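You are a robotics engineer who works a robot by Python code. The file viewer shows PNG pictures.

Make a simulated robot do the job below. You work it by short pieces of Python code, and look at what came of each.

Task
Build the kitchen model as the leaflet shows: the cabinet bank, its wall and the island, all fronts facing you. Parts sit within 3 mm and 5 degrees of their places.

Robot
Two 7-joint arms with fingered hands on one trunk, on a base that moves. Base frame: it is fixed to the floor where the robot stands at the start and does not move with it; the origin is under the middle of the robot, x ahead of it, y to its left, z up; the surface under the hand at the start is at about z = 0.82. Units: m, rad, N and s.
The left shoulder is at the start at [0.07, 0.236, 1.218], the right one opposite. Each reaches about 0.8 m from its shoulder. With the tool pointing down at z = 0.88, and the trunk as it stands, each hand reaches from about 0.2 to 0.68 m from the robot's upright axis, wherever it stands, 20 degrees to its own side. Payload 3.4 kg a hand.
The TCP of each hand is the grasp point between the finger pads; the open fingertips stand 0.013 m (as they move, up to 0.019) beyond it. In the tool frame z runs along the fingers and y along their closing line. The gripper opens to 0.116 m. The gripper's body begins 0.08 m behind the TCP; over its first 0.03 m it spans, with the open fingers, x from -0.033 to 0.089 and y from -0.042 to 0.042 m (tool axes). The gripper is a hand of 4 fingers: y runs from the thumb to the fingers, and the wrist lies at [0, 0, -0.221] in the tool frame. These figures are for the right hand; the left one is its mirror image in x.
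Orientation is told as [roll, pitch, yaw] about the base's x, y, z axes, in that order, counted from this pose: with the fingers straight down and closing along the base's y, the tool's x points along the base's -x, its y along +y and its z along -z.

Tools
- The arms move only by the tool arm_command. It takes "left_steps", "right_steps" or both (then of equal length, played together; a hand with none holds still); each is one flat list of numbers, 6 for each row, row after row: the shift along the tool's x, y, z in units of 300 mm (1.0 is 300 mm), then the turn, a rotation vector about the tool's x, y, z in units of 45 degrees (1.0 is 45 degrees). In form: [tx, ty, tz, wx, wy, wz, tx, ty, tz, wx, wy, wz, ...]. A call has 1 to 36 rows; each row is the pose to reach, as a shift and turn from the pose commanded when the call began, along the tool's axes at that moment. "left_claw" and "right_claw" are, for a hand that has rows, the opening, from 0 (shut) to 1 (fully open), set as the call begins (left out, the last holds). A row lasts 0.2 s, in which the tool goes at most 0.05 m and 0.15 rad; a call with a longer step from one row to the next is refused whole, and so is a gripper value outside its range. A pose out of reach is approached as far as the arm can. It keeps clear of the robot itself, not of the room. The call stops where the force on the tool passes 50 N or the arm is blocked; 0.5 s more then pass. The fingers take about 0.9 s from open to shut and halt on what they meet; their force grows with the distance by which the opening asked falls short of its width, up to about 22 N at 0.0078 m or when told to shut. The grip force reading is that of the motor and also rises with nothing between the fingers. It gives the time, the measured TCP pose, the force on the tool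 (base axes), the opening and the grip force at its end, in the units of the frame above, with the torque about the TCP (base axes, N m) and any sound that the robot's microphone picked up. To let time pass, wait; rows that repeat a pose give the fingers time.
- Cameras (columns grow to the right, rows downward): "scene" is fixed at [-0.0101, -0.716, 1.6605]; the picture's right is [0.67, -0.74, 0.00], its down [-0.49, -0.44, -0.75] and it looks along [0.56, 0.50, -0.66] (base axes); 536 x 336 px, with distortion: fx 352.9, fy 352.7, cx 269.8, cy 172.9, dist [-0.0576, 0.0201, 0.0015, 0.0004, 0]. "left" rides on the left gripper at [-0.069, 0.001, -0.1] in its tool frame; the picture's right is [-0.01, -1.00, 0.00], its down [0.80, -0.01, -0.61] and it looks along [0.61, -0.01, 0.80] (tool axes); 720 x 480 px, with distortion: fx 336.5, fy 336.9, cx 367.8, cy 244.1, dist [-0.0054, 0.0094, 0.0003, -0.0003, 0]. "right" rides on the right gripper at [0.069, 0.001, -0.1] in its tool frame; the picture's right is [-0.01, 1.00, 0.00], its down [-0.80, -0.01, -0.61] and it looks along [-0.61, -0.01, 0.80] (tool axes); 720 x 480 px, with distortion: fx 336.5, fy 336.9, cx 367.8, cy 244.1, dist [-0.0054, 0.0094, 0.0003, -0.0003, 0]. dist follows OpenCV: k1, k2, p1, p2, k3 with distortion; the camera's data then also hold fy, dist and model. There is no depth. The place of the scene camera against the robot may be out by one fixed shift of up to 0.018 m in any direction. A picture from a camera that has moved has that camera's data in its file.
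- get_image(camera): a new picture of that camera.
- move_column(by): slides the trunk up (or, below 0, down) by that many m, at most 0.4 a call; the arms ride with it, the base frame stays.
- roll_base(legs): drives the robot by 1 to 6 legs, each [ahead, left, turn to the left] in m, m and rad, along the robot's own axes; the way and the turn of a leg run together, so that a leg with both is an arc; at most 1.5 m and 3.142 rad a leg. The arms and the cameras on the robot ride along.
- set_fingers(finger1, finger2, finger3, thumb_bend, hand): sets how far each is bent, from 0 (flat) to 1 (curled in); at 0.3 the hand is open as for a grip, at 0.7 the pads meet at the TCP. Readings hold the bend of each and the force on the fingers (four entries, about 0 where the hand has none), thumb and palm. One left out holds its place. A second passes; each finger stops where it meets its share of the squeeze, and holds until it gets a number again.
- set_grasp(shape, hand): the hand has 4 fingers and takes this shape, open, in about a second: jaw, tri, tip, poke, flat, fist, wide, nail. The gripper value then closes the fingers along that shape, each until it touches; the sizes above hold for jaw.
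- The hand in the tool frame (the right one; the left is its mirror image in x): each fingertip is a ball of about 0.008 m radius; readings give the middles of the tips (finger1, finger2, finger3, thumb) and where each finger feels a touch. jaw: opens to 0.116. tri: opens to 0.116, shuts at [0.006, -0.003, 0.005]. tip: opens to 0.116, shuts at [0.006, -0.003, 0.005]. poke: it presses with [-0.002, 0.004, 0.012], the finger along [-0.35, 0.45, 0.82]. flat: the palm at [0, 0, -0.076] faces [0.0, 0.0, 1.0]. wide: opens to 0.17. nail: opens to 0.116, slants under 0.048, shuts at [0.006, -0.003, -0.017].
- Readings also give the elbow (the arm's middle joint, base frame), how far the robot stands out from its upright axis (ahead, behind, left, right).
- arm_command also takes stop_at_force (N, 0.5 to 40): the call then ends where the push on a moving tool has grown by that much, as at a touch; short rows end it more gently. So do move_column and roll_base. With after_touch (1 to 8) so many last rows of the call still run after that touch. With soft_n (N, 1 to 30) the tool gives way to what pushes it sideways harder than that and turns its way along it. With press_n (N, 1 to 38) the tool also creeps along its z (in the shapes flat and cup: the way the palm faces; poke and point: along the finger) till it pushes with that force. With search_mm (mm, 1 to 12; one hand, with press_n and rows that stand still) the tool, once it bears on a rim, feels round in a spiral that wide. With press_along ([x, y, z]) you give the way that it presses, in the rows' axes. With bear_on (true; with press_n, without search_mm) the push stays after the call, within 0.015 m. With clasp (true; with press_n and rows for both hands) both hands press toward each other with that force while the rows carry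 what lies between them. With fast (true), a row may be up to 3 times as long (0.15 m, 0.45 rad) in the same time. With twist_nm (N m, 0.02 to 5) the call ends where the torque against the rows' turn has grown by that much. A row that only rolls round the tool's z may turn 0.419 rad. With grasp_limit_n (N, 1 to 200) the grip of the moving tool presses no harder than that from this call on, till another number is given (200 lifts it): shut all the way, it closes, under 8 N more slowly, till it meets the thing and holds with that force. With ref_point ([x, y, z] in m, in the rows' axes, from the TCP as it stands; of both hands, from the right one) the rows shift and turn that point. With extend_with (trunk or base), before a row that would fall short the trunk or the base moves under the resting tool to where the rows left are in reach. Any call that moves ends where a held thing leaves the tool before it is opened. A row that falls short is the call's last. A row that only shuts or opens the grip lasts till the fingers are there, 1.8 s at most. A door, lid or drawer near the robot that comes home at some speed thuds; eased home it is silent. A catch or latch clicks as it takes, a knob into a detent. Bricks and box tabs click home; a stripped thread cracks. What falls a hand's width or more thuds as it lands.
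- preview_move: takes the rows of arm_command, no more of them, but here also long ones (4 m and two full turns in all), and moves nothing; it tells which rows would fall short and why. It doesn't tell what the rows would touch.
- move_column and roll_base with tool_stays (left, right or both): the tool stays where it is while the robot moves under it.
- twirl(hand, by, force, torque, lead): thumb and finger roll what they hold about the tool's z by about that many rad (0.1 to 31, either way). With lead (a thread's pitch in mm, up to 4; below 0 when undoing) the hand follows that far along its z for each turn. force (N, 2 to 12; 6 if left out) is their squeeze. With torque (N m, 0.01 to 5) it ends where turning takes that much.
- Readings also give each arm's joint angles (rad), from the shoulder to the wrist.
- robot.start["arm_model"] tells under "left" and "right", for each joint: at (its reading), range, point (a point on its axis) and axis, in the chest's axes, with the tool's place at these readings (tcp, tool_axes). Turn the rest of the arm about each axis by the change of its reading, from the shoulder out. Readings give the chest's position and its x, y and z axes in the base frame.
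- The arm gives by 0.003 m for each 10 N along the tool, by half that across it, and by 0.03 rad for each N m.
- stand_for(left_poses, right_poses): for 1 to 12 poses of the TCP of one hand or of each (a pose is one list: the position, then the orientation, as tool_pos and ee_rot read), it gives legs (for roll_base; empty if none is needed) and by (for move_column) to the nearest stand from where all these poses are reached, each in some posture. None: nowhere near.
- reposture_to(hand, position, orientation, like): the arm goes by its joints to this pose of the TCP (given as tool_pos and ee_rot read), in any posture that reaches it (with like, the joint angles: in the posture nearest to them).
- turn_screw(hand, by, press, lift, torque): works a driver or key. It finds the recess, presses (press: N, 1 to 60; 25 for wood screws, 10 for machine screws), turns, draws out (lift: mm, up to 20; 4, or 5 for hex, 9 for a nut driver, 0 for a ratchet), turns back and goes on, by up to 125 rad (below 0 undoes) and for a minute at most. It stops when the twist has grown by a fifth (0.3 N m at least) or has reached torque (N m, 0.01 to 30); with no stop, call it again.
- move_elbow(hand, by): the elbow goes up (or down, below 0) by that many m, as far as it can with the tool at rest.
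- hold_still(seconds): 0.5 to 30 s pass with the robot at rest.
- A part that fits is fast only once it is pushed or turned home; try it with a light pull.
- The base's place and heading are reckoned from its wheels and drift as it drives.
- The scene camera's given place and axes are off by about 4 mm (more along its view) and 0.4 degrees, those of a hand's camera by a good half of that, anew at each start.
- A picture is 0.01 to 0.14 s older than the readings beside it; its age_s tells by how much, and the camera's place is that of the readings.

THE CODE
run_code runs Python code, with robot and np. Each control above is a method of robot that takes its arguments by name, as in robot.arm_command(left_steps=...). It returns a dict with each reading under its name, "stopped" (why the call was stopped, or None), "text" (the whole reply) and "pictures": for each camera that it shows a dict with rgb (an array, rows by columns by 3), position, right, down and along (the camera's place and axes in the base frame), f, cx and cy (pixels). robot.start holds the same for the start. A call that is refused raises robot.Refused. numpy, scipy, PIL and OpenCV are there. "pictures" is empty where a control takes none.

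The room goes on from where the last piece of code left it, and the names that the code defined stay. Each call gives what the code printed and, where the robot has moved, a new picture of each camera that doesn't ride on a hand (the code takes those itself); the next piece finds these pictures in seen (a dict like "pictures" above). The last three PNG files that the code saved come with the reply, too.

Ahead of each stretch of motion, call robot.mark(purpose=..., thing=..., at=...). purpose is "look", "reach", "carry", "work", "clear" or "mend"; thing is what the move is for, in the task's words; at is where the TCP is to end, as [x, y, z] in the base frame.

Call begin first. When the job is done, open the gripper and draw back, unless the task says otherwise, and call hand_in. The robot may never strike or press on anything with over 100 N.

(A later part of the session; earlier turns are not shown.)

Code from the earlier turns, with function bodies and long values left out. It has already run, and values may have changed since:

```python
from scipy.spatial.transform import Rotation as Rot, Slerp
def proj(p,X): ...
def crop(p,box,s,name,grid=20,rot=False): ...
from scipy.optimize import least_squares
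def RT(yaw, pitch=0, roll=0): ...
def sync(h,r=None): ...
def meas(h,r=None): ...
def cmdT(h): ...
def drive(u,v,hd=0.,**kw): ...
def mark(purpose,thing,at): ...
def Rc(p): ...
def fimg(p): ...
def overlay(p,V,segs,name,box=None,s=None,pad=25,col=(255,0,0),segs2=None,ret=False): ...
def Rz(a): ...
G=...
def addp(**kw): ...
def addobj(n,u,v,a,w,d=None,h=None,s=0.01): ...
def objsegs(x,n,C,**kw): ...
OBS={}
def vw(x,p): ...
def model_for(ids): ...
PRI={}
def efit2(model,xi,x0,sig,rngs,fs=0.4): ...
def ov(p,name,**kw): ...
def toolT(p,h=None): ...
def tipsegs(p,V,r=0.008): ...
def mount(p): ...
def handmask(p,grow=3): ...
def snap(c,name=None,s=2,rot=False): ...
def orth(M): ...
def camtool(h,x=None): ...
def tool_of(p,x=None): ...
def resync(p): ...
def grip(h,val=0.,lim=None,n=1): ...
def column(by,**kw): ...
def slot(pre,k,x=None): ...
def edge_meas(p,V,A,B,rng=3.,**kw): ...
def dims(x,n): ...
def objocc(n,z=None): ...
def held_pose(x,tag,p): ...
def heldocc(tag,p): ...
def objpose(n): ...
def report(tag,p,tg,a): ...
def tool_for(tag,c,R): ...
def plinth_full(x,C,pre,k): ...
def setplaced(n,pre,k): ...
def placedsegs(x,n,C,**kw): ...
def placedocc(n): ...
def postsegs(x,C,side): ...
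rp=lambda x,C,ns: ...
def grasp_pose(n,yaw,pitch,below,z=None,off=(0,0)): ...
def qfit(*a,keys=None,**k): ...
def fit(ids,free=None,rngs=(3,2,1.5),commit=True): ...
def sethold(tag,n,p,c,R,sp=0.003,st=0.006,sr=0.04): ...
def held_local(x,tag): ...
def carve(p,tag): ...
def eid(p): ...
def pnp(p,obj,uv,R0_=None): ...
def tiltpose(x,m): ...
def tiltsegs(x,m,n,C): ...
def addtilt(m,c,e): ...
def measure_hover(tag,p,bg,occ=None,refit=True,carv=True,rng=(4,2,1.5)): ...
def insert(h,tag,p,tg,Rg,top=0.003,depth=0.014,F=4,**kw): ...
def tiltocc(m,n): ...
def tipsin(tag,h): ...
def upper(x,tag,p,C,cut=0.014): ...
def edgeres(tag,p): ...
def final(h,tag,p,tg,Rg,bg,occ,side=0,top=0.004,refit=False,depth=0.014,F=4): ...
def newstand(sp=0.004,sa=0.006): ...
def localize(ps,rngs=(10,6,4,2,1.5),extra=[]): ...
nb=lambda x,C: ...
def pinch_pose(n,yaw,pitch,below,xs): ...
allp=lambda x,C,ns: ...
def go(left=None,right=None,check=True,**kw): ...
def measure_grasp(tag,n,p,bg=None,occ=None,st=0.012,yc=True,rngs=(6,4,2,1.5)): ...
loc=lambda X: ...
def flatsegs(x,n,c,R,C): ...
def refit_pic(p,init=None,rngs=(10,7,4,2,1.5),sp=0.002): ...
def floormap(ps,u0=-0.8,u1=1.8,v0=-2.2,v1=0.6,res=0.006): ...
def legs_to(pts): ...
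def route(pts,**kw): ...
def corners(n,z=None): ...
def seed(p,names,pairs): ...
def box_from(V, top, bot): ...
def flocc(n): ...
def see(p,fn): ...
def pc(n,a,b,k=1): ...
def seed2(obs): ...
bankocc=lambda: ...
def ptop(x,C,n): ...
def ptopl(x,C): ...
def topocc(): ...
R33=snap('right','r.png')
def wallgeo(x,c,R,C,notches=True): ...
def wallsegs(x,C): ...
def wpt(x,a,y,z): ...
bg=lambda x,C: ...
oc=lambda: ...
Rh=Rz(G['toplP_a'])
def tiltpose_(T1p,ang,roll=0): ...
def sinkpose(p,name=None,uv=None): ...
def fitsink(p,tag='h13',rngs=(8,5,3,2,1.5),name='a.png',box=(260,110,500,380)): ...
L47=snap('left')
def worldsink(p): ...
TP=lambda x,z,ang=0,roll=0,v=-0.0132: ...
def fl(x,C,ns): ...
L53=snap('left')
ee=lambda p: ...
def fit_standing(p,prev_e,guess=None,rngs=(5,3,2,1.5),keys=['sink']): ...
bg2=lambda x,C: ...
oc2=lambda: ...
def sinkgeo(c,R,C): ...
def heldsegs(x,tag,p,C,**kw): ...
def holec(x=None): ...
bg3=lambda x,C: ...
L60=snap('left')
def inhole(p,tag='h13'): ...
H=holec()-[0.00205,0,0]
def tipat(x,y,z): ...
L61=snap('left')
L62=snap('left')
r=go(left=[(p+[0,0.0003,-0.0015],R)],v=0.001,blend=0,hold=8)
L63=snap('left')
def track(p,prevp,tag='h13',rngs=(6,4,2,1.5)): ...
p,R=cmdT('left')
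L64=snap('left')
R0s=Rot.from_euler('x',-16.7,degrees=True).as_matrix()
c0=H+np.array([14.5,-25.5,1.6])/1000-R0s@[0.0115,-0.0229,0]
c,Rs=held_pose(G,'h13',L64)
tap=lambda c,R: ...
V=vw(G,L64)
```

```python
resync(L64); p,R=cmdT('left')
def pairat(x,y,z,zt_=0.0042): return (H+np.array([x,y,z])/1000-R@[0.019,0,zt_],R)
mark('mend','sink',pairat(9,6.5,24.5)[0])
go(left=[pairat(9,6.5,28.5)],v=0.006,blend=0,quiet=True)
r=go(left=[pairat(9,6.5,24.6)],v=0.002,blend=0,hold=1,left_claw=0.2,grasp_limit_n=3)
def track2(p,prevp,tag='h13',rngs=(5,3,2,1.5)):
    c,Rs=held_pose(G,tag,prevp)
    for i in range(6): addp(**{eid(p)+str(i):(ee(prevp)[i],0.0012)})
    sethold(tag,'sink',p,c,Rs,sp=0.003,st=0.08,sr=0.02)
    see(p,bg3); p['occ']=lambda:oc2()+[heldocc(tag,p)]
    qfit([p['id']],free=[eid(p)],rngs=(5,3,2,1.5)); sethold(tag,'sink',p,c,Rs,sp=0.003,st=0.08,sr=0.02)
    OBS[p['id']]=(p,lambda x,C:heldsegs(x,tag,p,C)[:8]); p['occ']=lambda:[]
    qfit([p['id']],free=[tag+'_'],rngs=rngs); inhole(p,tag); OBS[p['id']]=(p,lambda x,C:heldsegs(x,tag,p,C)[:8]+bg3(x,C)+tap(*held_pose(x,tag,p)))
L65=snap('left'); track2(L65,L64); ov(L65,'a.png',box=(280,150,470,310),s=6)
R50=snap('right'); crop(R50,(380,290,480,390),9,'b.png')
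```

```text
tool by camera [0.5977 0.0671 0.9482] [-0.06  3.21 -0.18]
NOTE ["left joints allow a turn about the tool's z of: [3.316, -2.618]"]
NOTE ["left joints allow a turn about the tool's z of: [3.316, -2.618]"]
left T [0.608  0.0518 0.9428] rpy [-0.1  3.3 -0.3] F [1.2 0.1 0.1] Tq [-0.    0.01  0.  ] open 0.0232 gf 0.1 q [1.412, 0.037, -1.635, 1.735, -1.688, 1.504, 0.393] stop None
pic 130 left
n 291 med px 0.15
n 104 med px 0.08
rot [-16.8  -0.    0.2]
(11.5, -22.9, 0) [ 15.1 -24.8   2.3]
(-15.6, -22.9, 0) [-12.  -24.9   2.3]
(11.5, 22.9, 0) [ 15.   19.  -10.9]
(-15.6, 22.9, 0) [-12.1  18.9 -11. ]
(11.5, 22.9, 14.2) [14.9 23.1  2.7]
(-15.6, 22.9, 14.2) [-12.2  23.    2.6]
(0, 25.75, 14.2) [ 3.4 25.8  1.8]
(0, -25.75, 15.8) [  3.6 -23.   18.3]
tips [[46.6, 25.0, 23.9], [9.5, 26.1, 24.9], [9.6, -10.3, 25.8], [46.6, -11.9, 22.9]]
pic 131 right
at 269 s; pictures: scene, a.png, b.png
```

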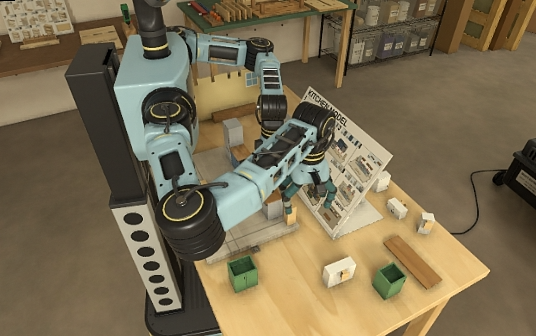

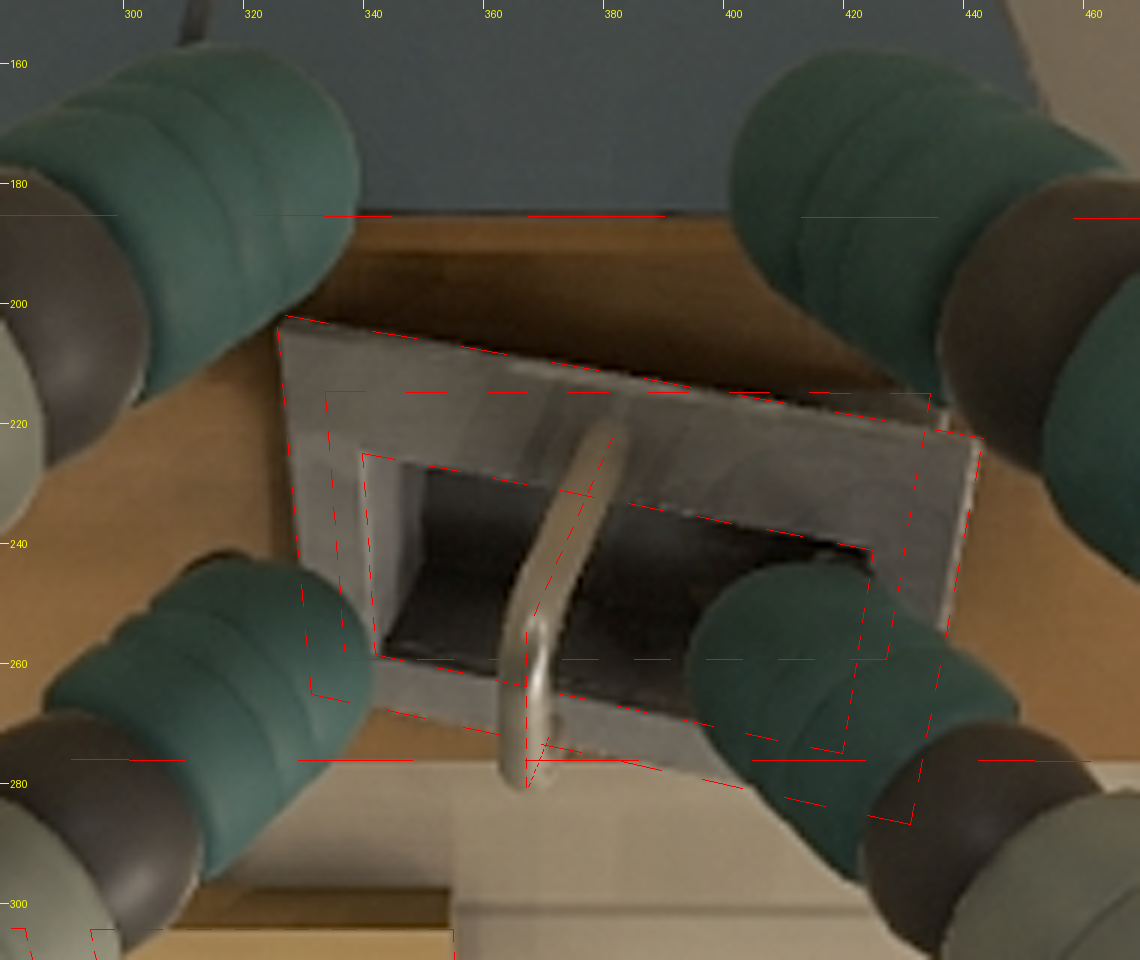

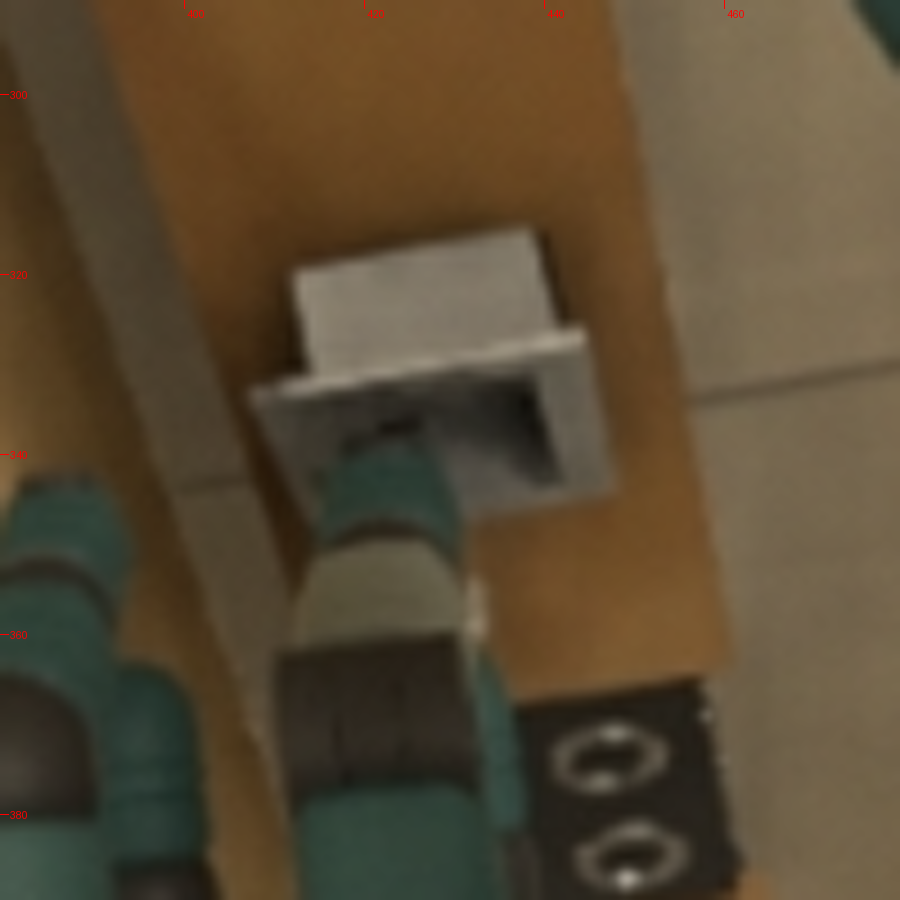

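```python
p,R=cmdT('left')
r=go(left=[(p+[0,-0.0013,-0.0007],R)],v=0.002,blend=0,hold=4,left_claw=0.015,grasp_limit_n=2)
print(r['left_fingertips'],r['left_finger forces'],r.get('left_touch'))
L66=snap('left'); track2(L66,L65); ov(L66,'a.png',box=(280,150,470,310),s=6)
R51=snap('right'); crop(R51,(380,290,480,390),9,'b.png')
```

```text
NOTE ["left joints allow a turn about the tool's z of: [3.316, -2.618]"]
left T [0.6055 0.0506 0.943 ] rpy [-0.1  3.3 -0.3] F [ 0.4 -0.3  0.3] Tq [-0.01  0.02  0.  ] open 0.0 gf 2.2 q [1.41, 0.03, -1.637, 1.726, -1.691, 1.501, 0.391] stop None
[[-0.0187, 0.007, 0.0063], [0.0186, 0.0051, 0.0034], [0.0195, -0.0042, 0.004], [-0.0198, -0.0065, 0.0056]] [0.1, 0.1, 0.4, 0.1, 0.0, 0.0] [None, None, [0.0168, -0.0018, 0.0008], None]
pic 132 left
n 258 med px 0.2
n 77 med px 0.35
rot [-19.4   0.9   0.5]
(11.5, -22.9, 0) [ 13.2 -24.9   4. ]
(-15.6, -22.9, 0) [-13.9 -25.2   4.5]
(11.5, 22.9, 0) [ 12.5  18.2 -11.2]
(-15.6, 22.9, 0) [-14.6  18.  -10.8]
(11.5, 22.9, 14.2) [12.7 23.   2.2]
(-15.6, 22.9, 14.2) [-14.4  22.7   2.6]
(0, 25.75, 14.2) [ 1.1 25.5  1.4]
(0, -25.75, 15.8) [  1.9 -22.5  20.1]
tips [[46.1, 11.9, 19.9], [9.0, 10.0, 24.8], [8.1, 0.7, 24.3], [47.2, -1.6, 20.6]]
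pic 133 right
at 271 s; pictures: scene, a.png, b.png
```

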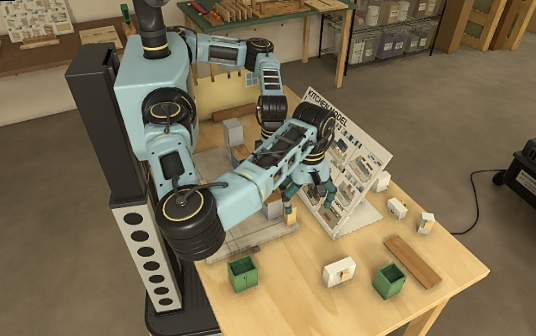

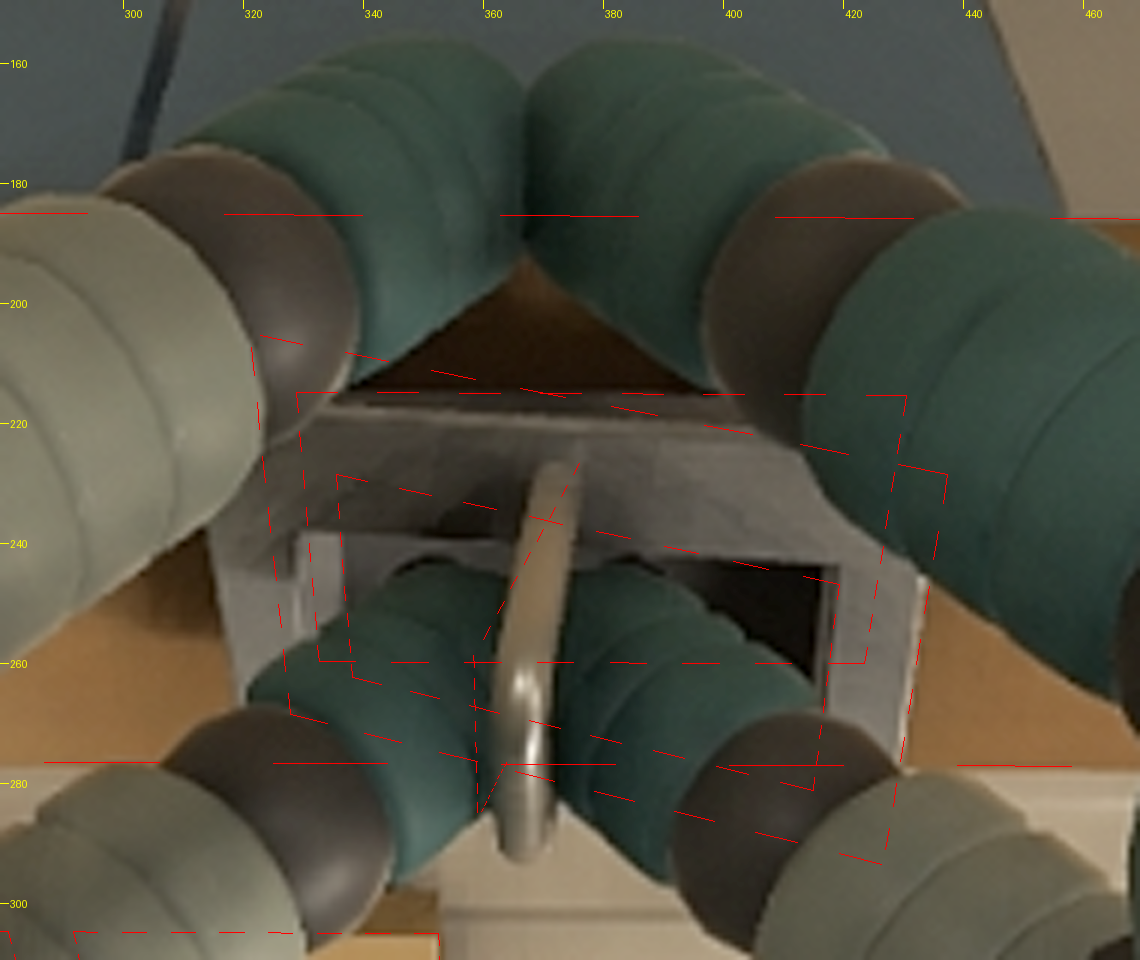

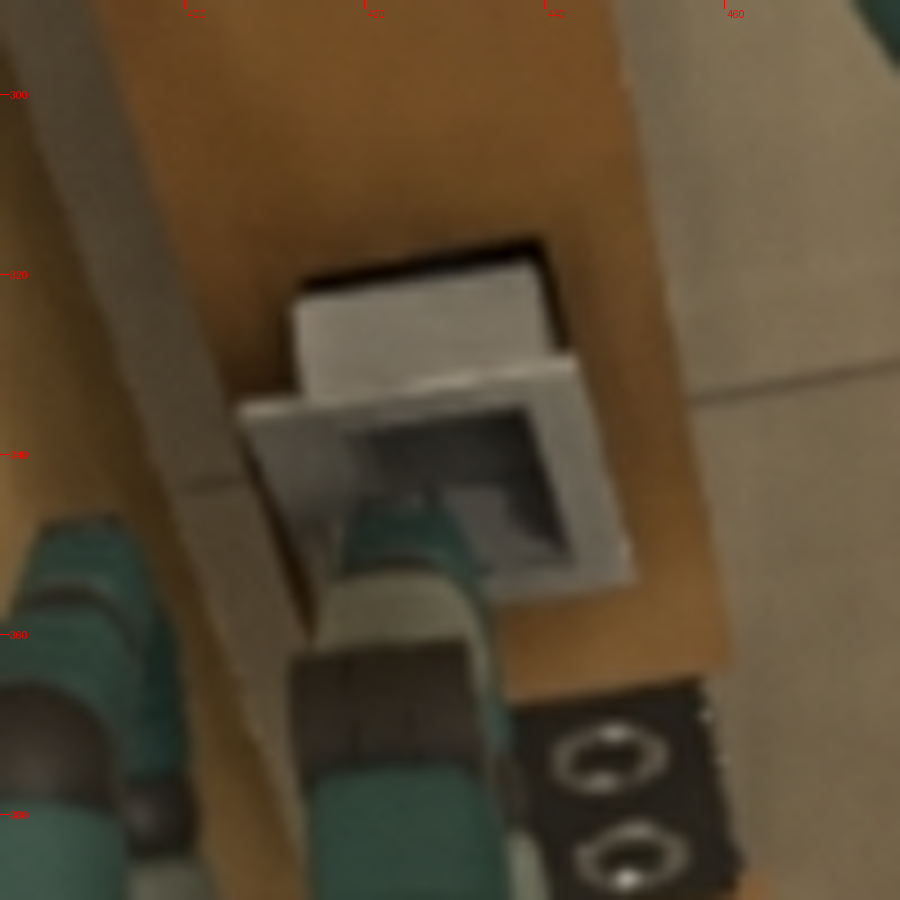

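```python
def refit_guess(p,tilt,ctr,tag='h13',pitch=0,rngs=(6,4,3,2,1.5)):
    R0s=Rot.from_euler('xy',[tilt,pitch],degrees=True).as_matrix(); sethold(tag,'sink',p,H+np.array(ctr)/1000,R0s,sp=0.003,st=0.08,sr=0.02)
    OBS[p['id']]=(p,lambda x,C:heldsegs(x,tag,p,C)[:8]); p['occ']=lambda:[]
    qfit([p['id']],free=[tag+'_'],rngs=rngs); inhole(p,tag); OBS[p['id']]=(p,lambda x,C:heldsegs(x,tag,p,C)+bg3(x,C)+tap(*held_pose(x,tag,p)))
V=vw(G,L66)
def f(z):
    R0s=Rot.from_euler('xy',z[3:5]).as_matrix(); c=H+z[:3]/1000
    P=lambda o:proj(V,c+R0s@np.array(o)/1000)[0]
    return np.r_[P((8.55,19.6,15.8))-(328.8,238),P((8.55,-19.6,15.8))-(419,243.8),P((14.6,0,16))-(372.5,229),P((-0.5,0,37.7))-(366.5,289),z[4]*10]
s=least_squares(f,[2,0,-1,-0.1,0]); print(s.x,s.fun.round(1))
refit_guess(L66,np.degrees(s.x[3]),s.x[:3],pitch=np.degrees(s.x[4]),rngs=(3,2,1.5)); ov(L66,'a.png',box=(280,150,470,310),s=6)
```

```text
[ 0.397   1.414   0.3775 -0.1217  0.1381] [-0.1 -0.4 -0.7  0.1  0.6 -0.1  0.2  0.4  1.4]
n 66 med px 0.17
rot [-5.   5.7  0.4]
(11.5, -22.9, 0) [ 13.9 -21.1   2.7]
(-15.6, -22.9, 0) [-13.1 -21.3   5.4]
(11.5, 22.9, 0) [13.2 24.5 -1.3]
(-15.6, 22.9, 0) [-13.8  24.3   1.4]
(11.5, 22.9, 14.2) [14.6 25.8 12.8]
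(-15.6, 22.9, 14.2) [-12.4  25.6  15.5]
(0, 25.75, 14.2) [ 3.1 28.5 13.7]
(0, -25.75, 15.8) [  4.1 -22.6  19.7]
tips [[46.1, 11.9, 19.9], [9.0, 10.0, 24.8], [8.1, 0.7, 24.3], [47.2, -1.6, 20.6]]
at 271 s; pictures: a.png
```

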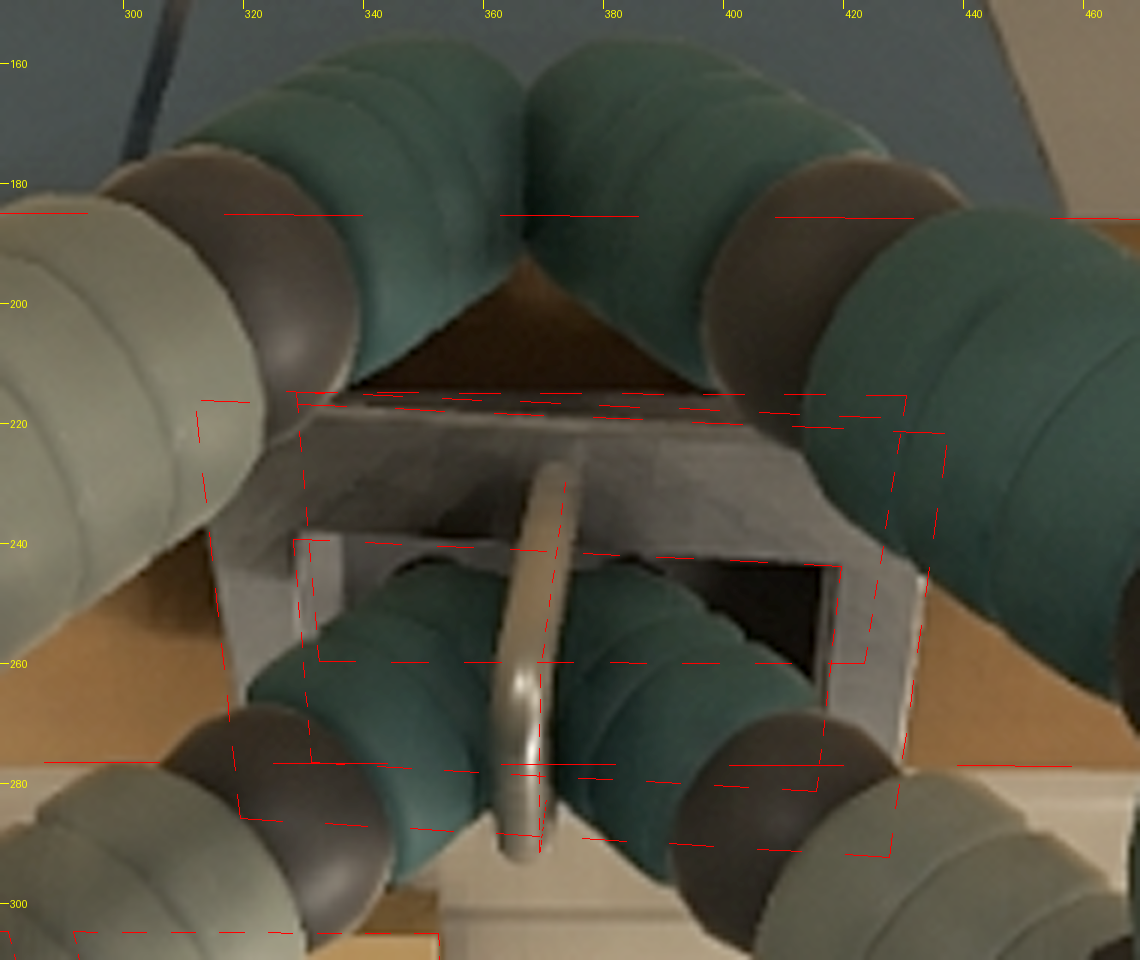

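```python
def regR(p):
    see(p,lambda x,C:allp(x,C,['dish'])+postsegs(x,C,'r')+rp(x,C,['green2','wc0'])+ptopl(x,C)[:4]); p['occ']=lambda:bankocc()+topocc()+[objocc('green2'),objocc('wc0')]
    p['mask'][322:,360:470]=True
    for i in range(6): G[eid(p)+str(i)]=ee(R33)[i]
    qfit([p['id']],free=[eid(p)],rngs=(3,2,1.5))
regR(R51); VR=vw(G,R51); V=vw(G,L66)
print('hole corners in right pic',proj(VR,[H+[0.0142,-0.0235,0],H+[-0.0142,-0.0235,0]]).round(1))
crop(R51,(398,308,458,362),18,'b.png',grid=10)
def f(z):
    R0s=Rot.from_euler('xyz',z[3:6]).as_matrix(); c=H+z[:3]/1000
    P=lambda o,V=V:proj(V,c+R0s@np.array(o)/1000)[0]
    return np.r_[P((8.55,19.6,15.8))-(328.8,238),P((8.55,-19.6,15.8))-(419,243.8),P((14.6,0,16))-(372.5,229),(P((-0.5,0,37.7))-(366.5,289))*[1,0.3],
       P((11.5,-22.9,0),VR)-(412.3,323),P((-15.6,-22.9,0),VR)-(438.7,318.7),P((18.85,-25.75,15),VR)-(406.2,335.2),P((-18.85,-25.75,15),VR)-(443.3,329.7),P((-18.85,25.75,15.8),VR)-(450,354.3)]
s=least_squares(f,[2,0,-1,-0.1,0,0]); print(s.x[:3],np.degrees(s.x[3:]),s.fun.round(1))
sethold('h13','sink',L66,H+s.x[:3]/1000,Rot.from_euler('xyz',s.x[3:6]).as_matrix()); inhole(L66)
c,Rs=held_pose(G,'h13',L66); print('bar',((c+Rs@[0.007,0,0.0377]-H)*1000).round(1))
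```

```text
n 596 med px 0.2
hole corners in right pic [[412.7 320.5]
 [439.7 315.5]]
[ 2.488   1.0142 -0.4479] [-7.3132  1.9427  1.6461] [ 0.  -0.7 -0.3 -0.8  0.4  0.1  0.5  0.8  0.5  0.4 -0.1  0.2  0.5  0.9  0.5  0.2  0.8 -0.1]
rot [-7.3  1.9  1.6]
(11.5, -22.9, 0) [ 14.7 -21.4   2.1]
(-15.6, -22.9, 0) [-12.3 -22.1   3. ]
(11.5, 22.9, 0) [13.2 24.  -3.8]
(-15.6, 22.9, 0) [-13.8  23.3  -2.8]
(11.5, 22.9, 14.2) [13.7 25.9 10.3]
(-15.6, 22.9, 14.2) [-13.4  25.1  11.2]
(0, 25.75, 14.2) [ 2.1 28.4 10.4]
(0, -25.75, 15.8) [  3.8 -22.5  18.5]
tips [[46.1, 11.9, 19.9], [9.0, 10.0, 24.8], [8.1, 0.7, 24.3], [47.2, -1.6, 20.6]]
bar [10.6  6.  36.7]
at 271 s; pictures: b.png
```

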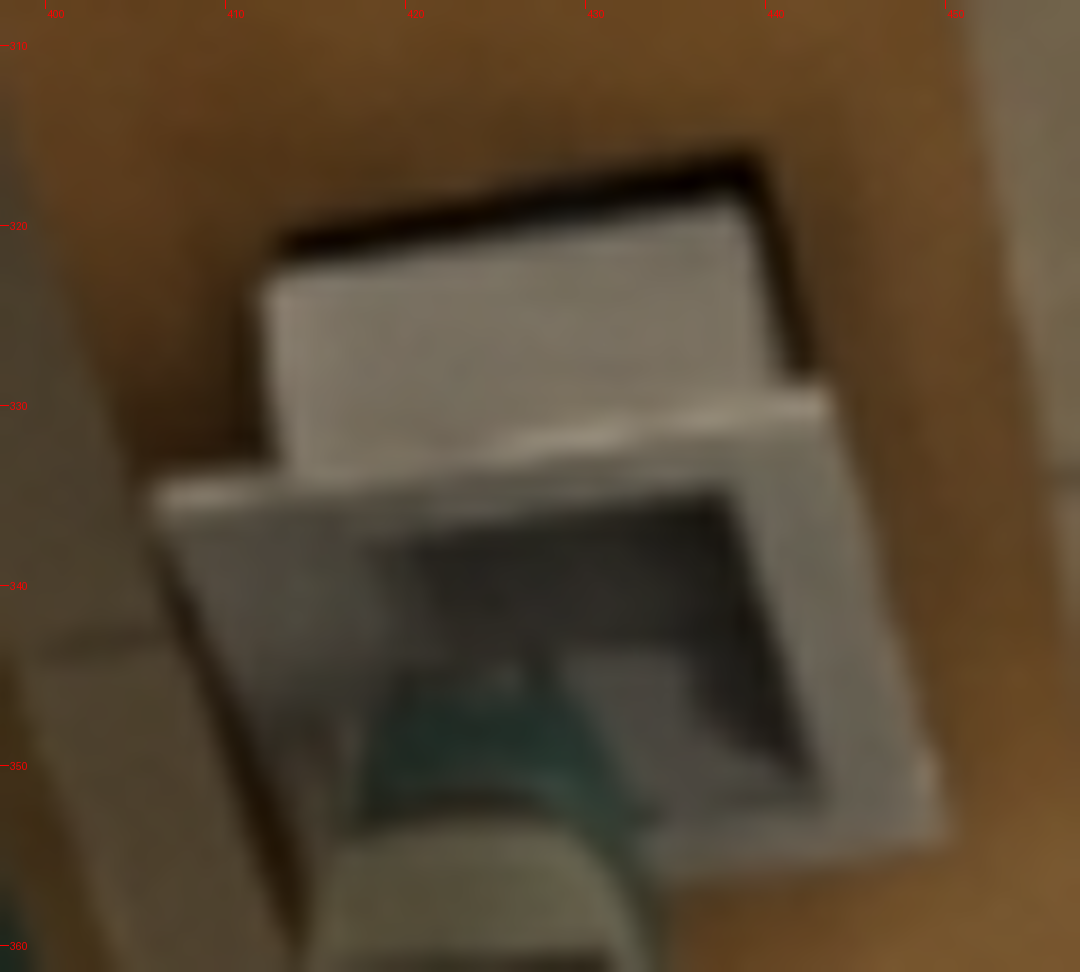

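```python
p,R=cmdT('left')
r=go(left=[(p+[-0.0006,-0.0022,-0.0025],R),(p+[-0.001,-0.004,-0.0065],R)],v=0.0016,blend=0.001,hold=1,stop_at_force=3)
print(r['left_finger forces'],r.get('left_touch'))
L67=snap('left'); crop(L67,(280,150,470,310),6,'a.png'); R52=snap('right'); crop(R52,(398,308,458,362),16,'b.png',grid=10)
```

```text
NOTE ["left joints allow a turn about the tool's z of: [3.316, -2.618]"]
left T [0.6062 0.0467 0.936 ] rpy [-0.1  3.3 -0.3] F [-0.4 -0.5  0.6] Tq [-0.01 -0.01 -0.01] open 0.0 gf 1.8 q [1.401, 0.017, -1.646, 1.705, -1.698, 1.492, 0.386] stop None
[0.0, 0.2, 0.4, 0.0, 0.0, 0.0] [None, None, [0.0171, -0.0019, 0.0015], None]
pic 134 left
pic 135 right
at 272 s; pictures: scene, a.png, b.png
```

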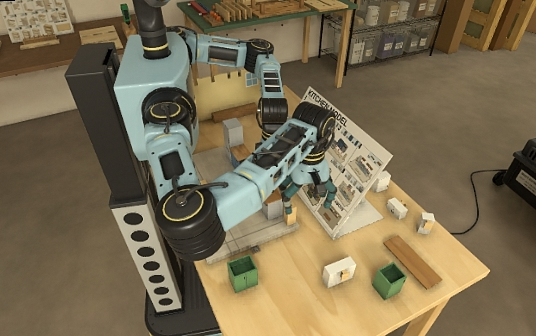

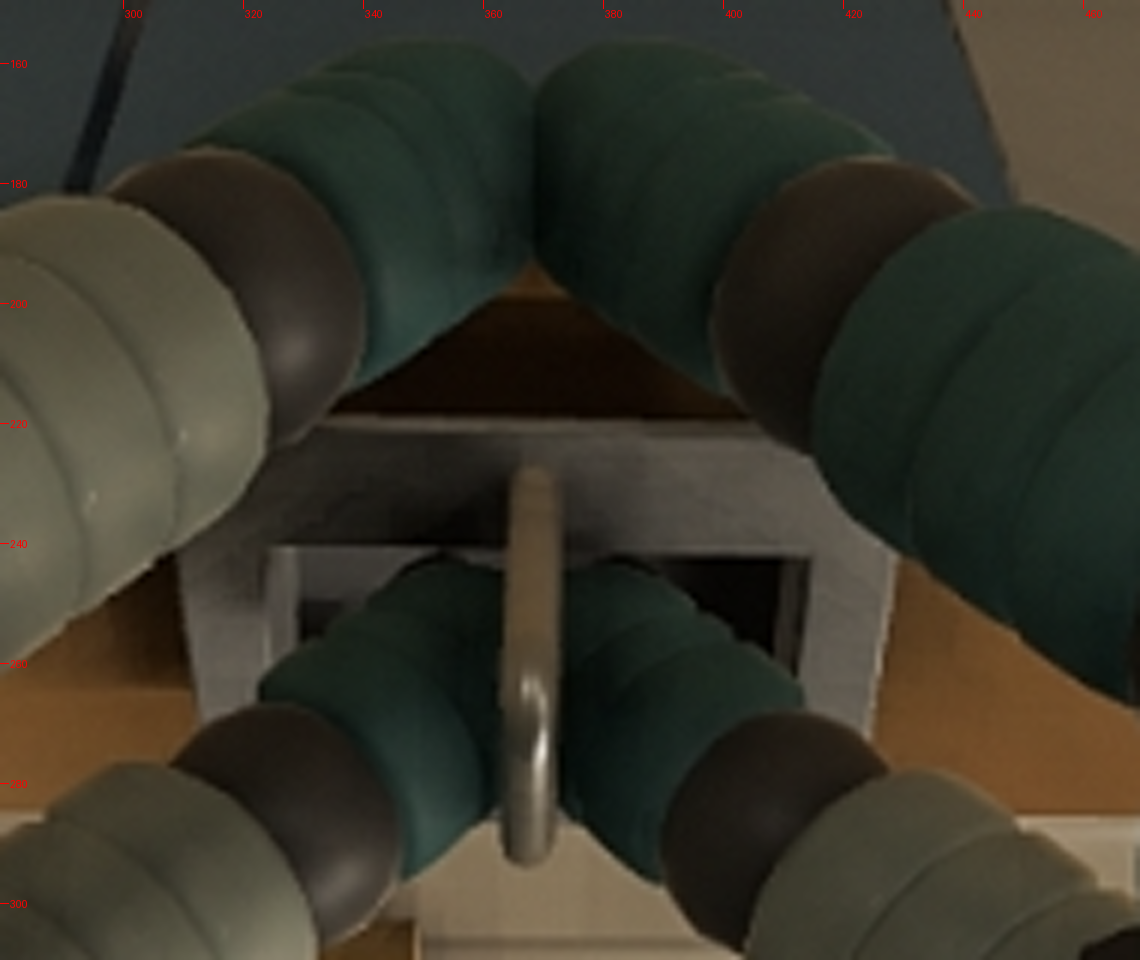

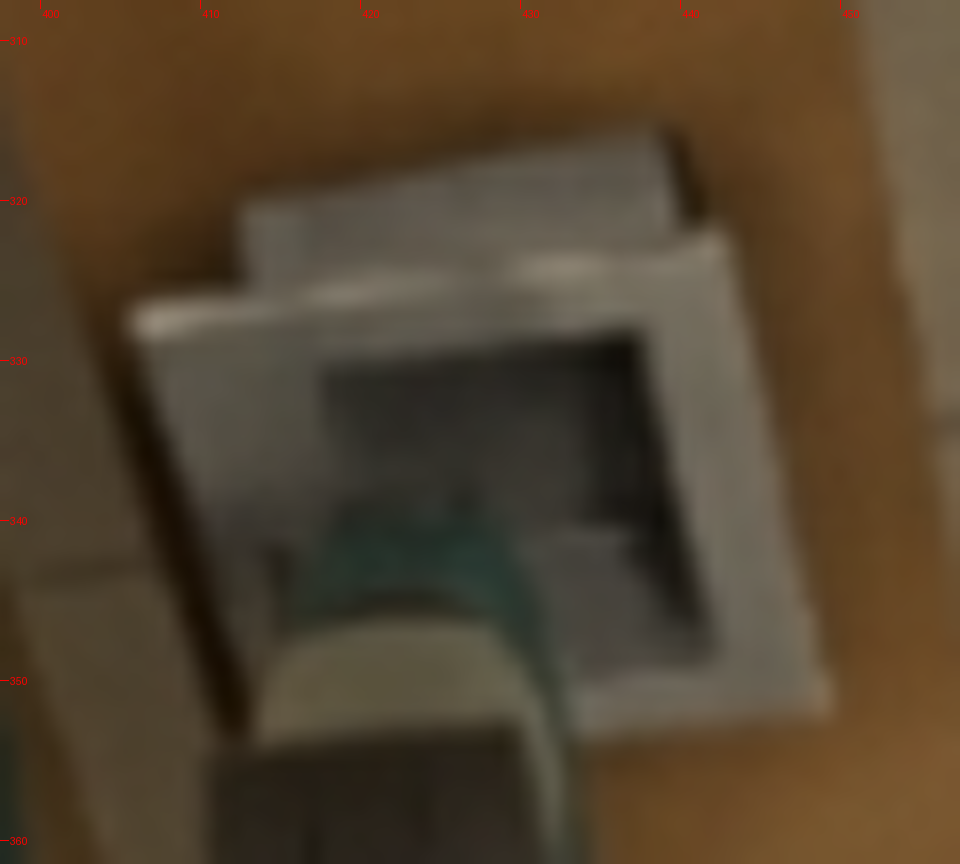

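```python
p,R=cmdT('left')
r=go(left=[(p+[-0.0015,-0.001,-0.0078],R)],v=0.0025,blend=0,stop_at_force=3)
p,R=cmdT('left')
mark('clear','sink',p+[0,0,0.1])
go(left=[(p,R)],nmin=1,hold=1,left_claw=0.4,quiet=True)
L68=snap('left'); R53=snap('right'); crop(R53,(398,305,458,359),14,'b.png',grid=10)
for i in range(6): addp(**{eid(L68)+str(i):(ee(L66)[i],0.0012)})
sethold('h13','sink',L68,H+[0.00205,0,-0.0142],Rh)
see(L68,bg3); L68['occ']=lambda:oc2()+[heldocc('h13',L68)]; qfit([L68['id']],free=[eid(L68)],rngs=(5,3,2,1.5))
refit_guess(L68,0,[2.05,0,-14.2],rngs=(5,3,2,1.5)); ov(L68,'a.png',box=(280,170,470,310),s=6)
```

```text
NOTE ["left joints allow a turn about the tool's z of: [3.316, -2.618]"]
left T [0.6052 0.0446 0.9291] rpy [-0.1  3.3 -0.3] F [0.2 0.6 0.7] Tq [0.05 0.02 0.01] open 0.0 gf 1.8 q [1.389, 0.009, -1.66, 1.693, -1.712, 1.48, 0.384] stop None
NOTE ["left joints allow a turn about the tool's z of: [3.316, -2.618]"]
pic 136 left
pic 137 right
n 319 med px 0.16
n 130 med px 0.15
rot [-0.6 -1.9  0.3]
(11.5, -22.9, 0) [ 13.5 -22.7 -13.1]
(-15.6, -22.9, 0) [-13.6 -22.9 -14. ]
(11.5, 22.9, 0) [ 13.3  23.1 -13.6]
(-15.6, 22.9, 0) [-13.8  22.9 -14.5]
(11.5, 22.9, 14.2) [12.8 23.2  0.6]
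(-15.6, 22.9, 14.2) [-14.3  23.1  -0.3]
(0, 25.75, 14.2) [ 1.3 26.   0.2]
(0, -25.75, 15.8) [  1.5 -25.5   2.4]
tips [[45.5, 30.7, 6.7], [7.5, 31.1, 9.5], [6.7, -31.9, 9.2], [45.5, -32.5, 7.2]]
at 275 s; pictures: scene, b.png, a.png
```

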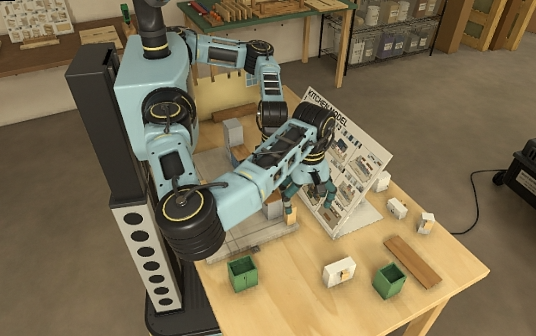

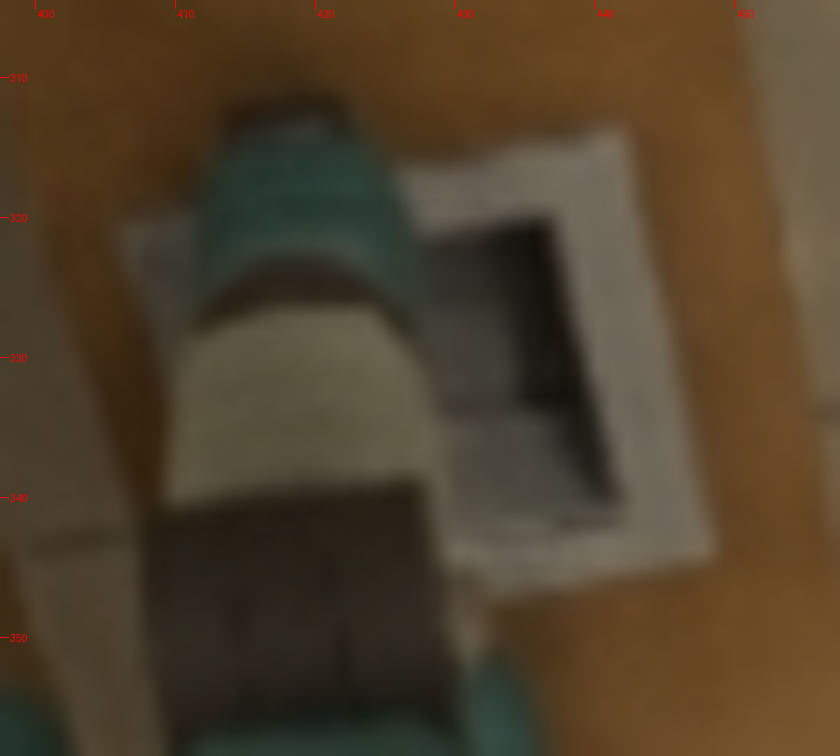

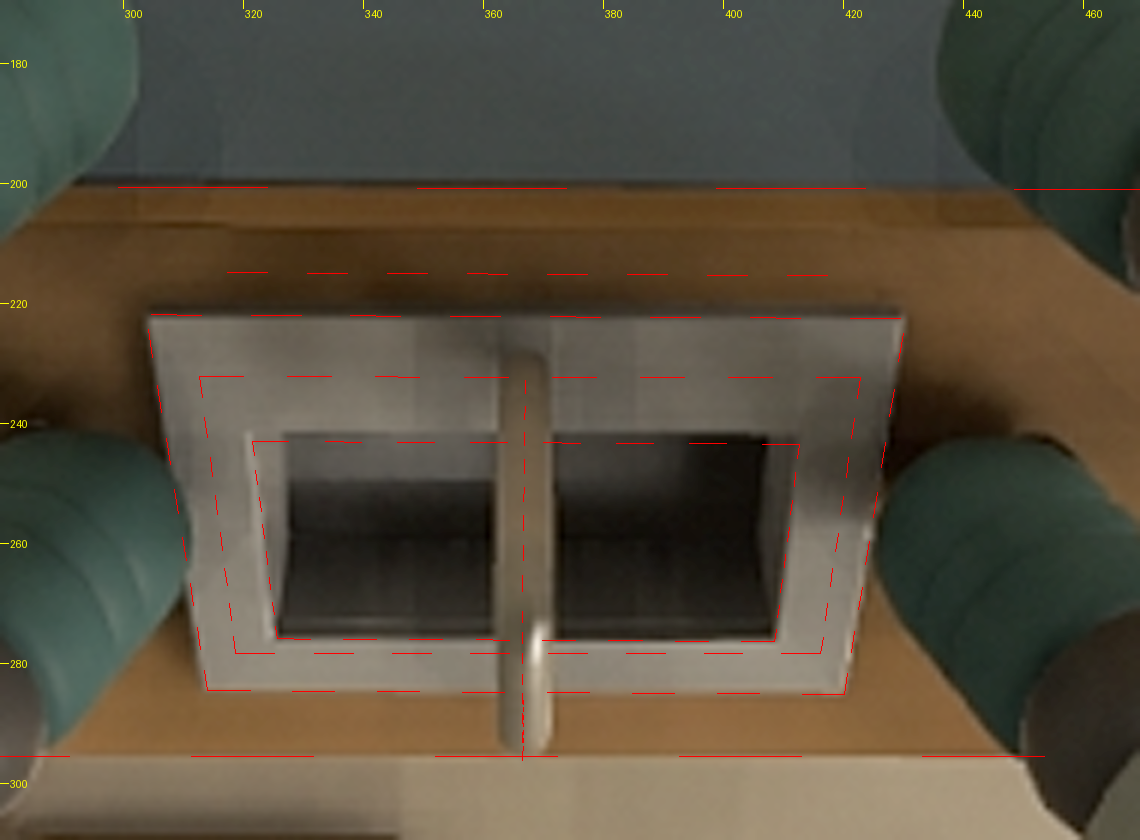

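```python
t,Rt=meas('left'); sync('left')
mark('clear','sink',[0.64,0.2,1.08])
go(left=[(t+[0,0,0.07],Rt),(np.array([0.64,0.2,1.08]),RT(-15))],v=0.035,blend=0.04)
mark('reach','wall',[0.699,0.600,0.975])
drive(0.22,0.20,0)
newstand(0.008,0.012)
print(meas('right')[0],meas('left')[0])
R54=snap('right','r.png'); L69=snap('left','l.png')
```

```text
NOTE ["left joints allow a turn about the tool's z of: [3.142, -2.967]"]
left T [0.6405 0.202  1.0783] rpy [ -0.4   0.  -14.9] F [ 0.2  0.2 -0.5] Tq [-0.01  0.03  0.01] open 0.0462 gf 0.0 q [1.59, 0.579, -1.333, 2.248, -1.405, 1.745, 0.12] stop None
base (array([0.231 , 0.1941]), 0.0023776409528286635) None
[ 0.5885 -0.1326  1.0497] [0.5379 0.259  1.0783]
pic 138 right
pic 139 left
at 279 s; pictures: scene, r.png, l.png
```

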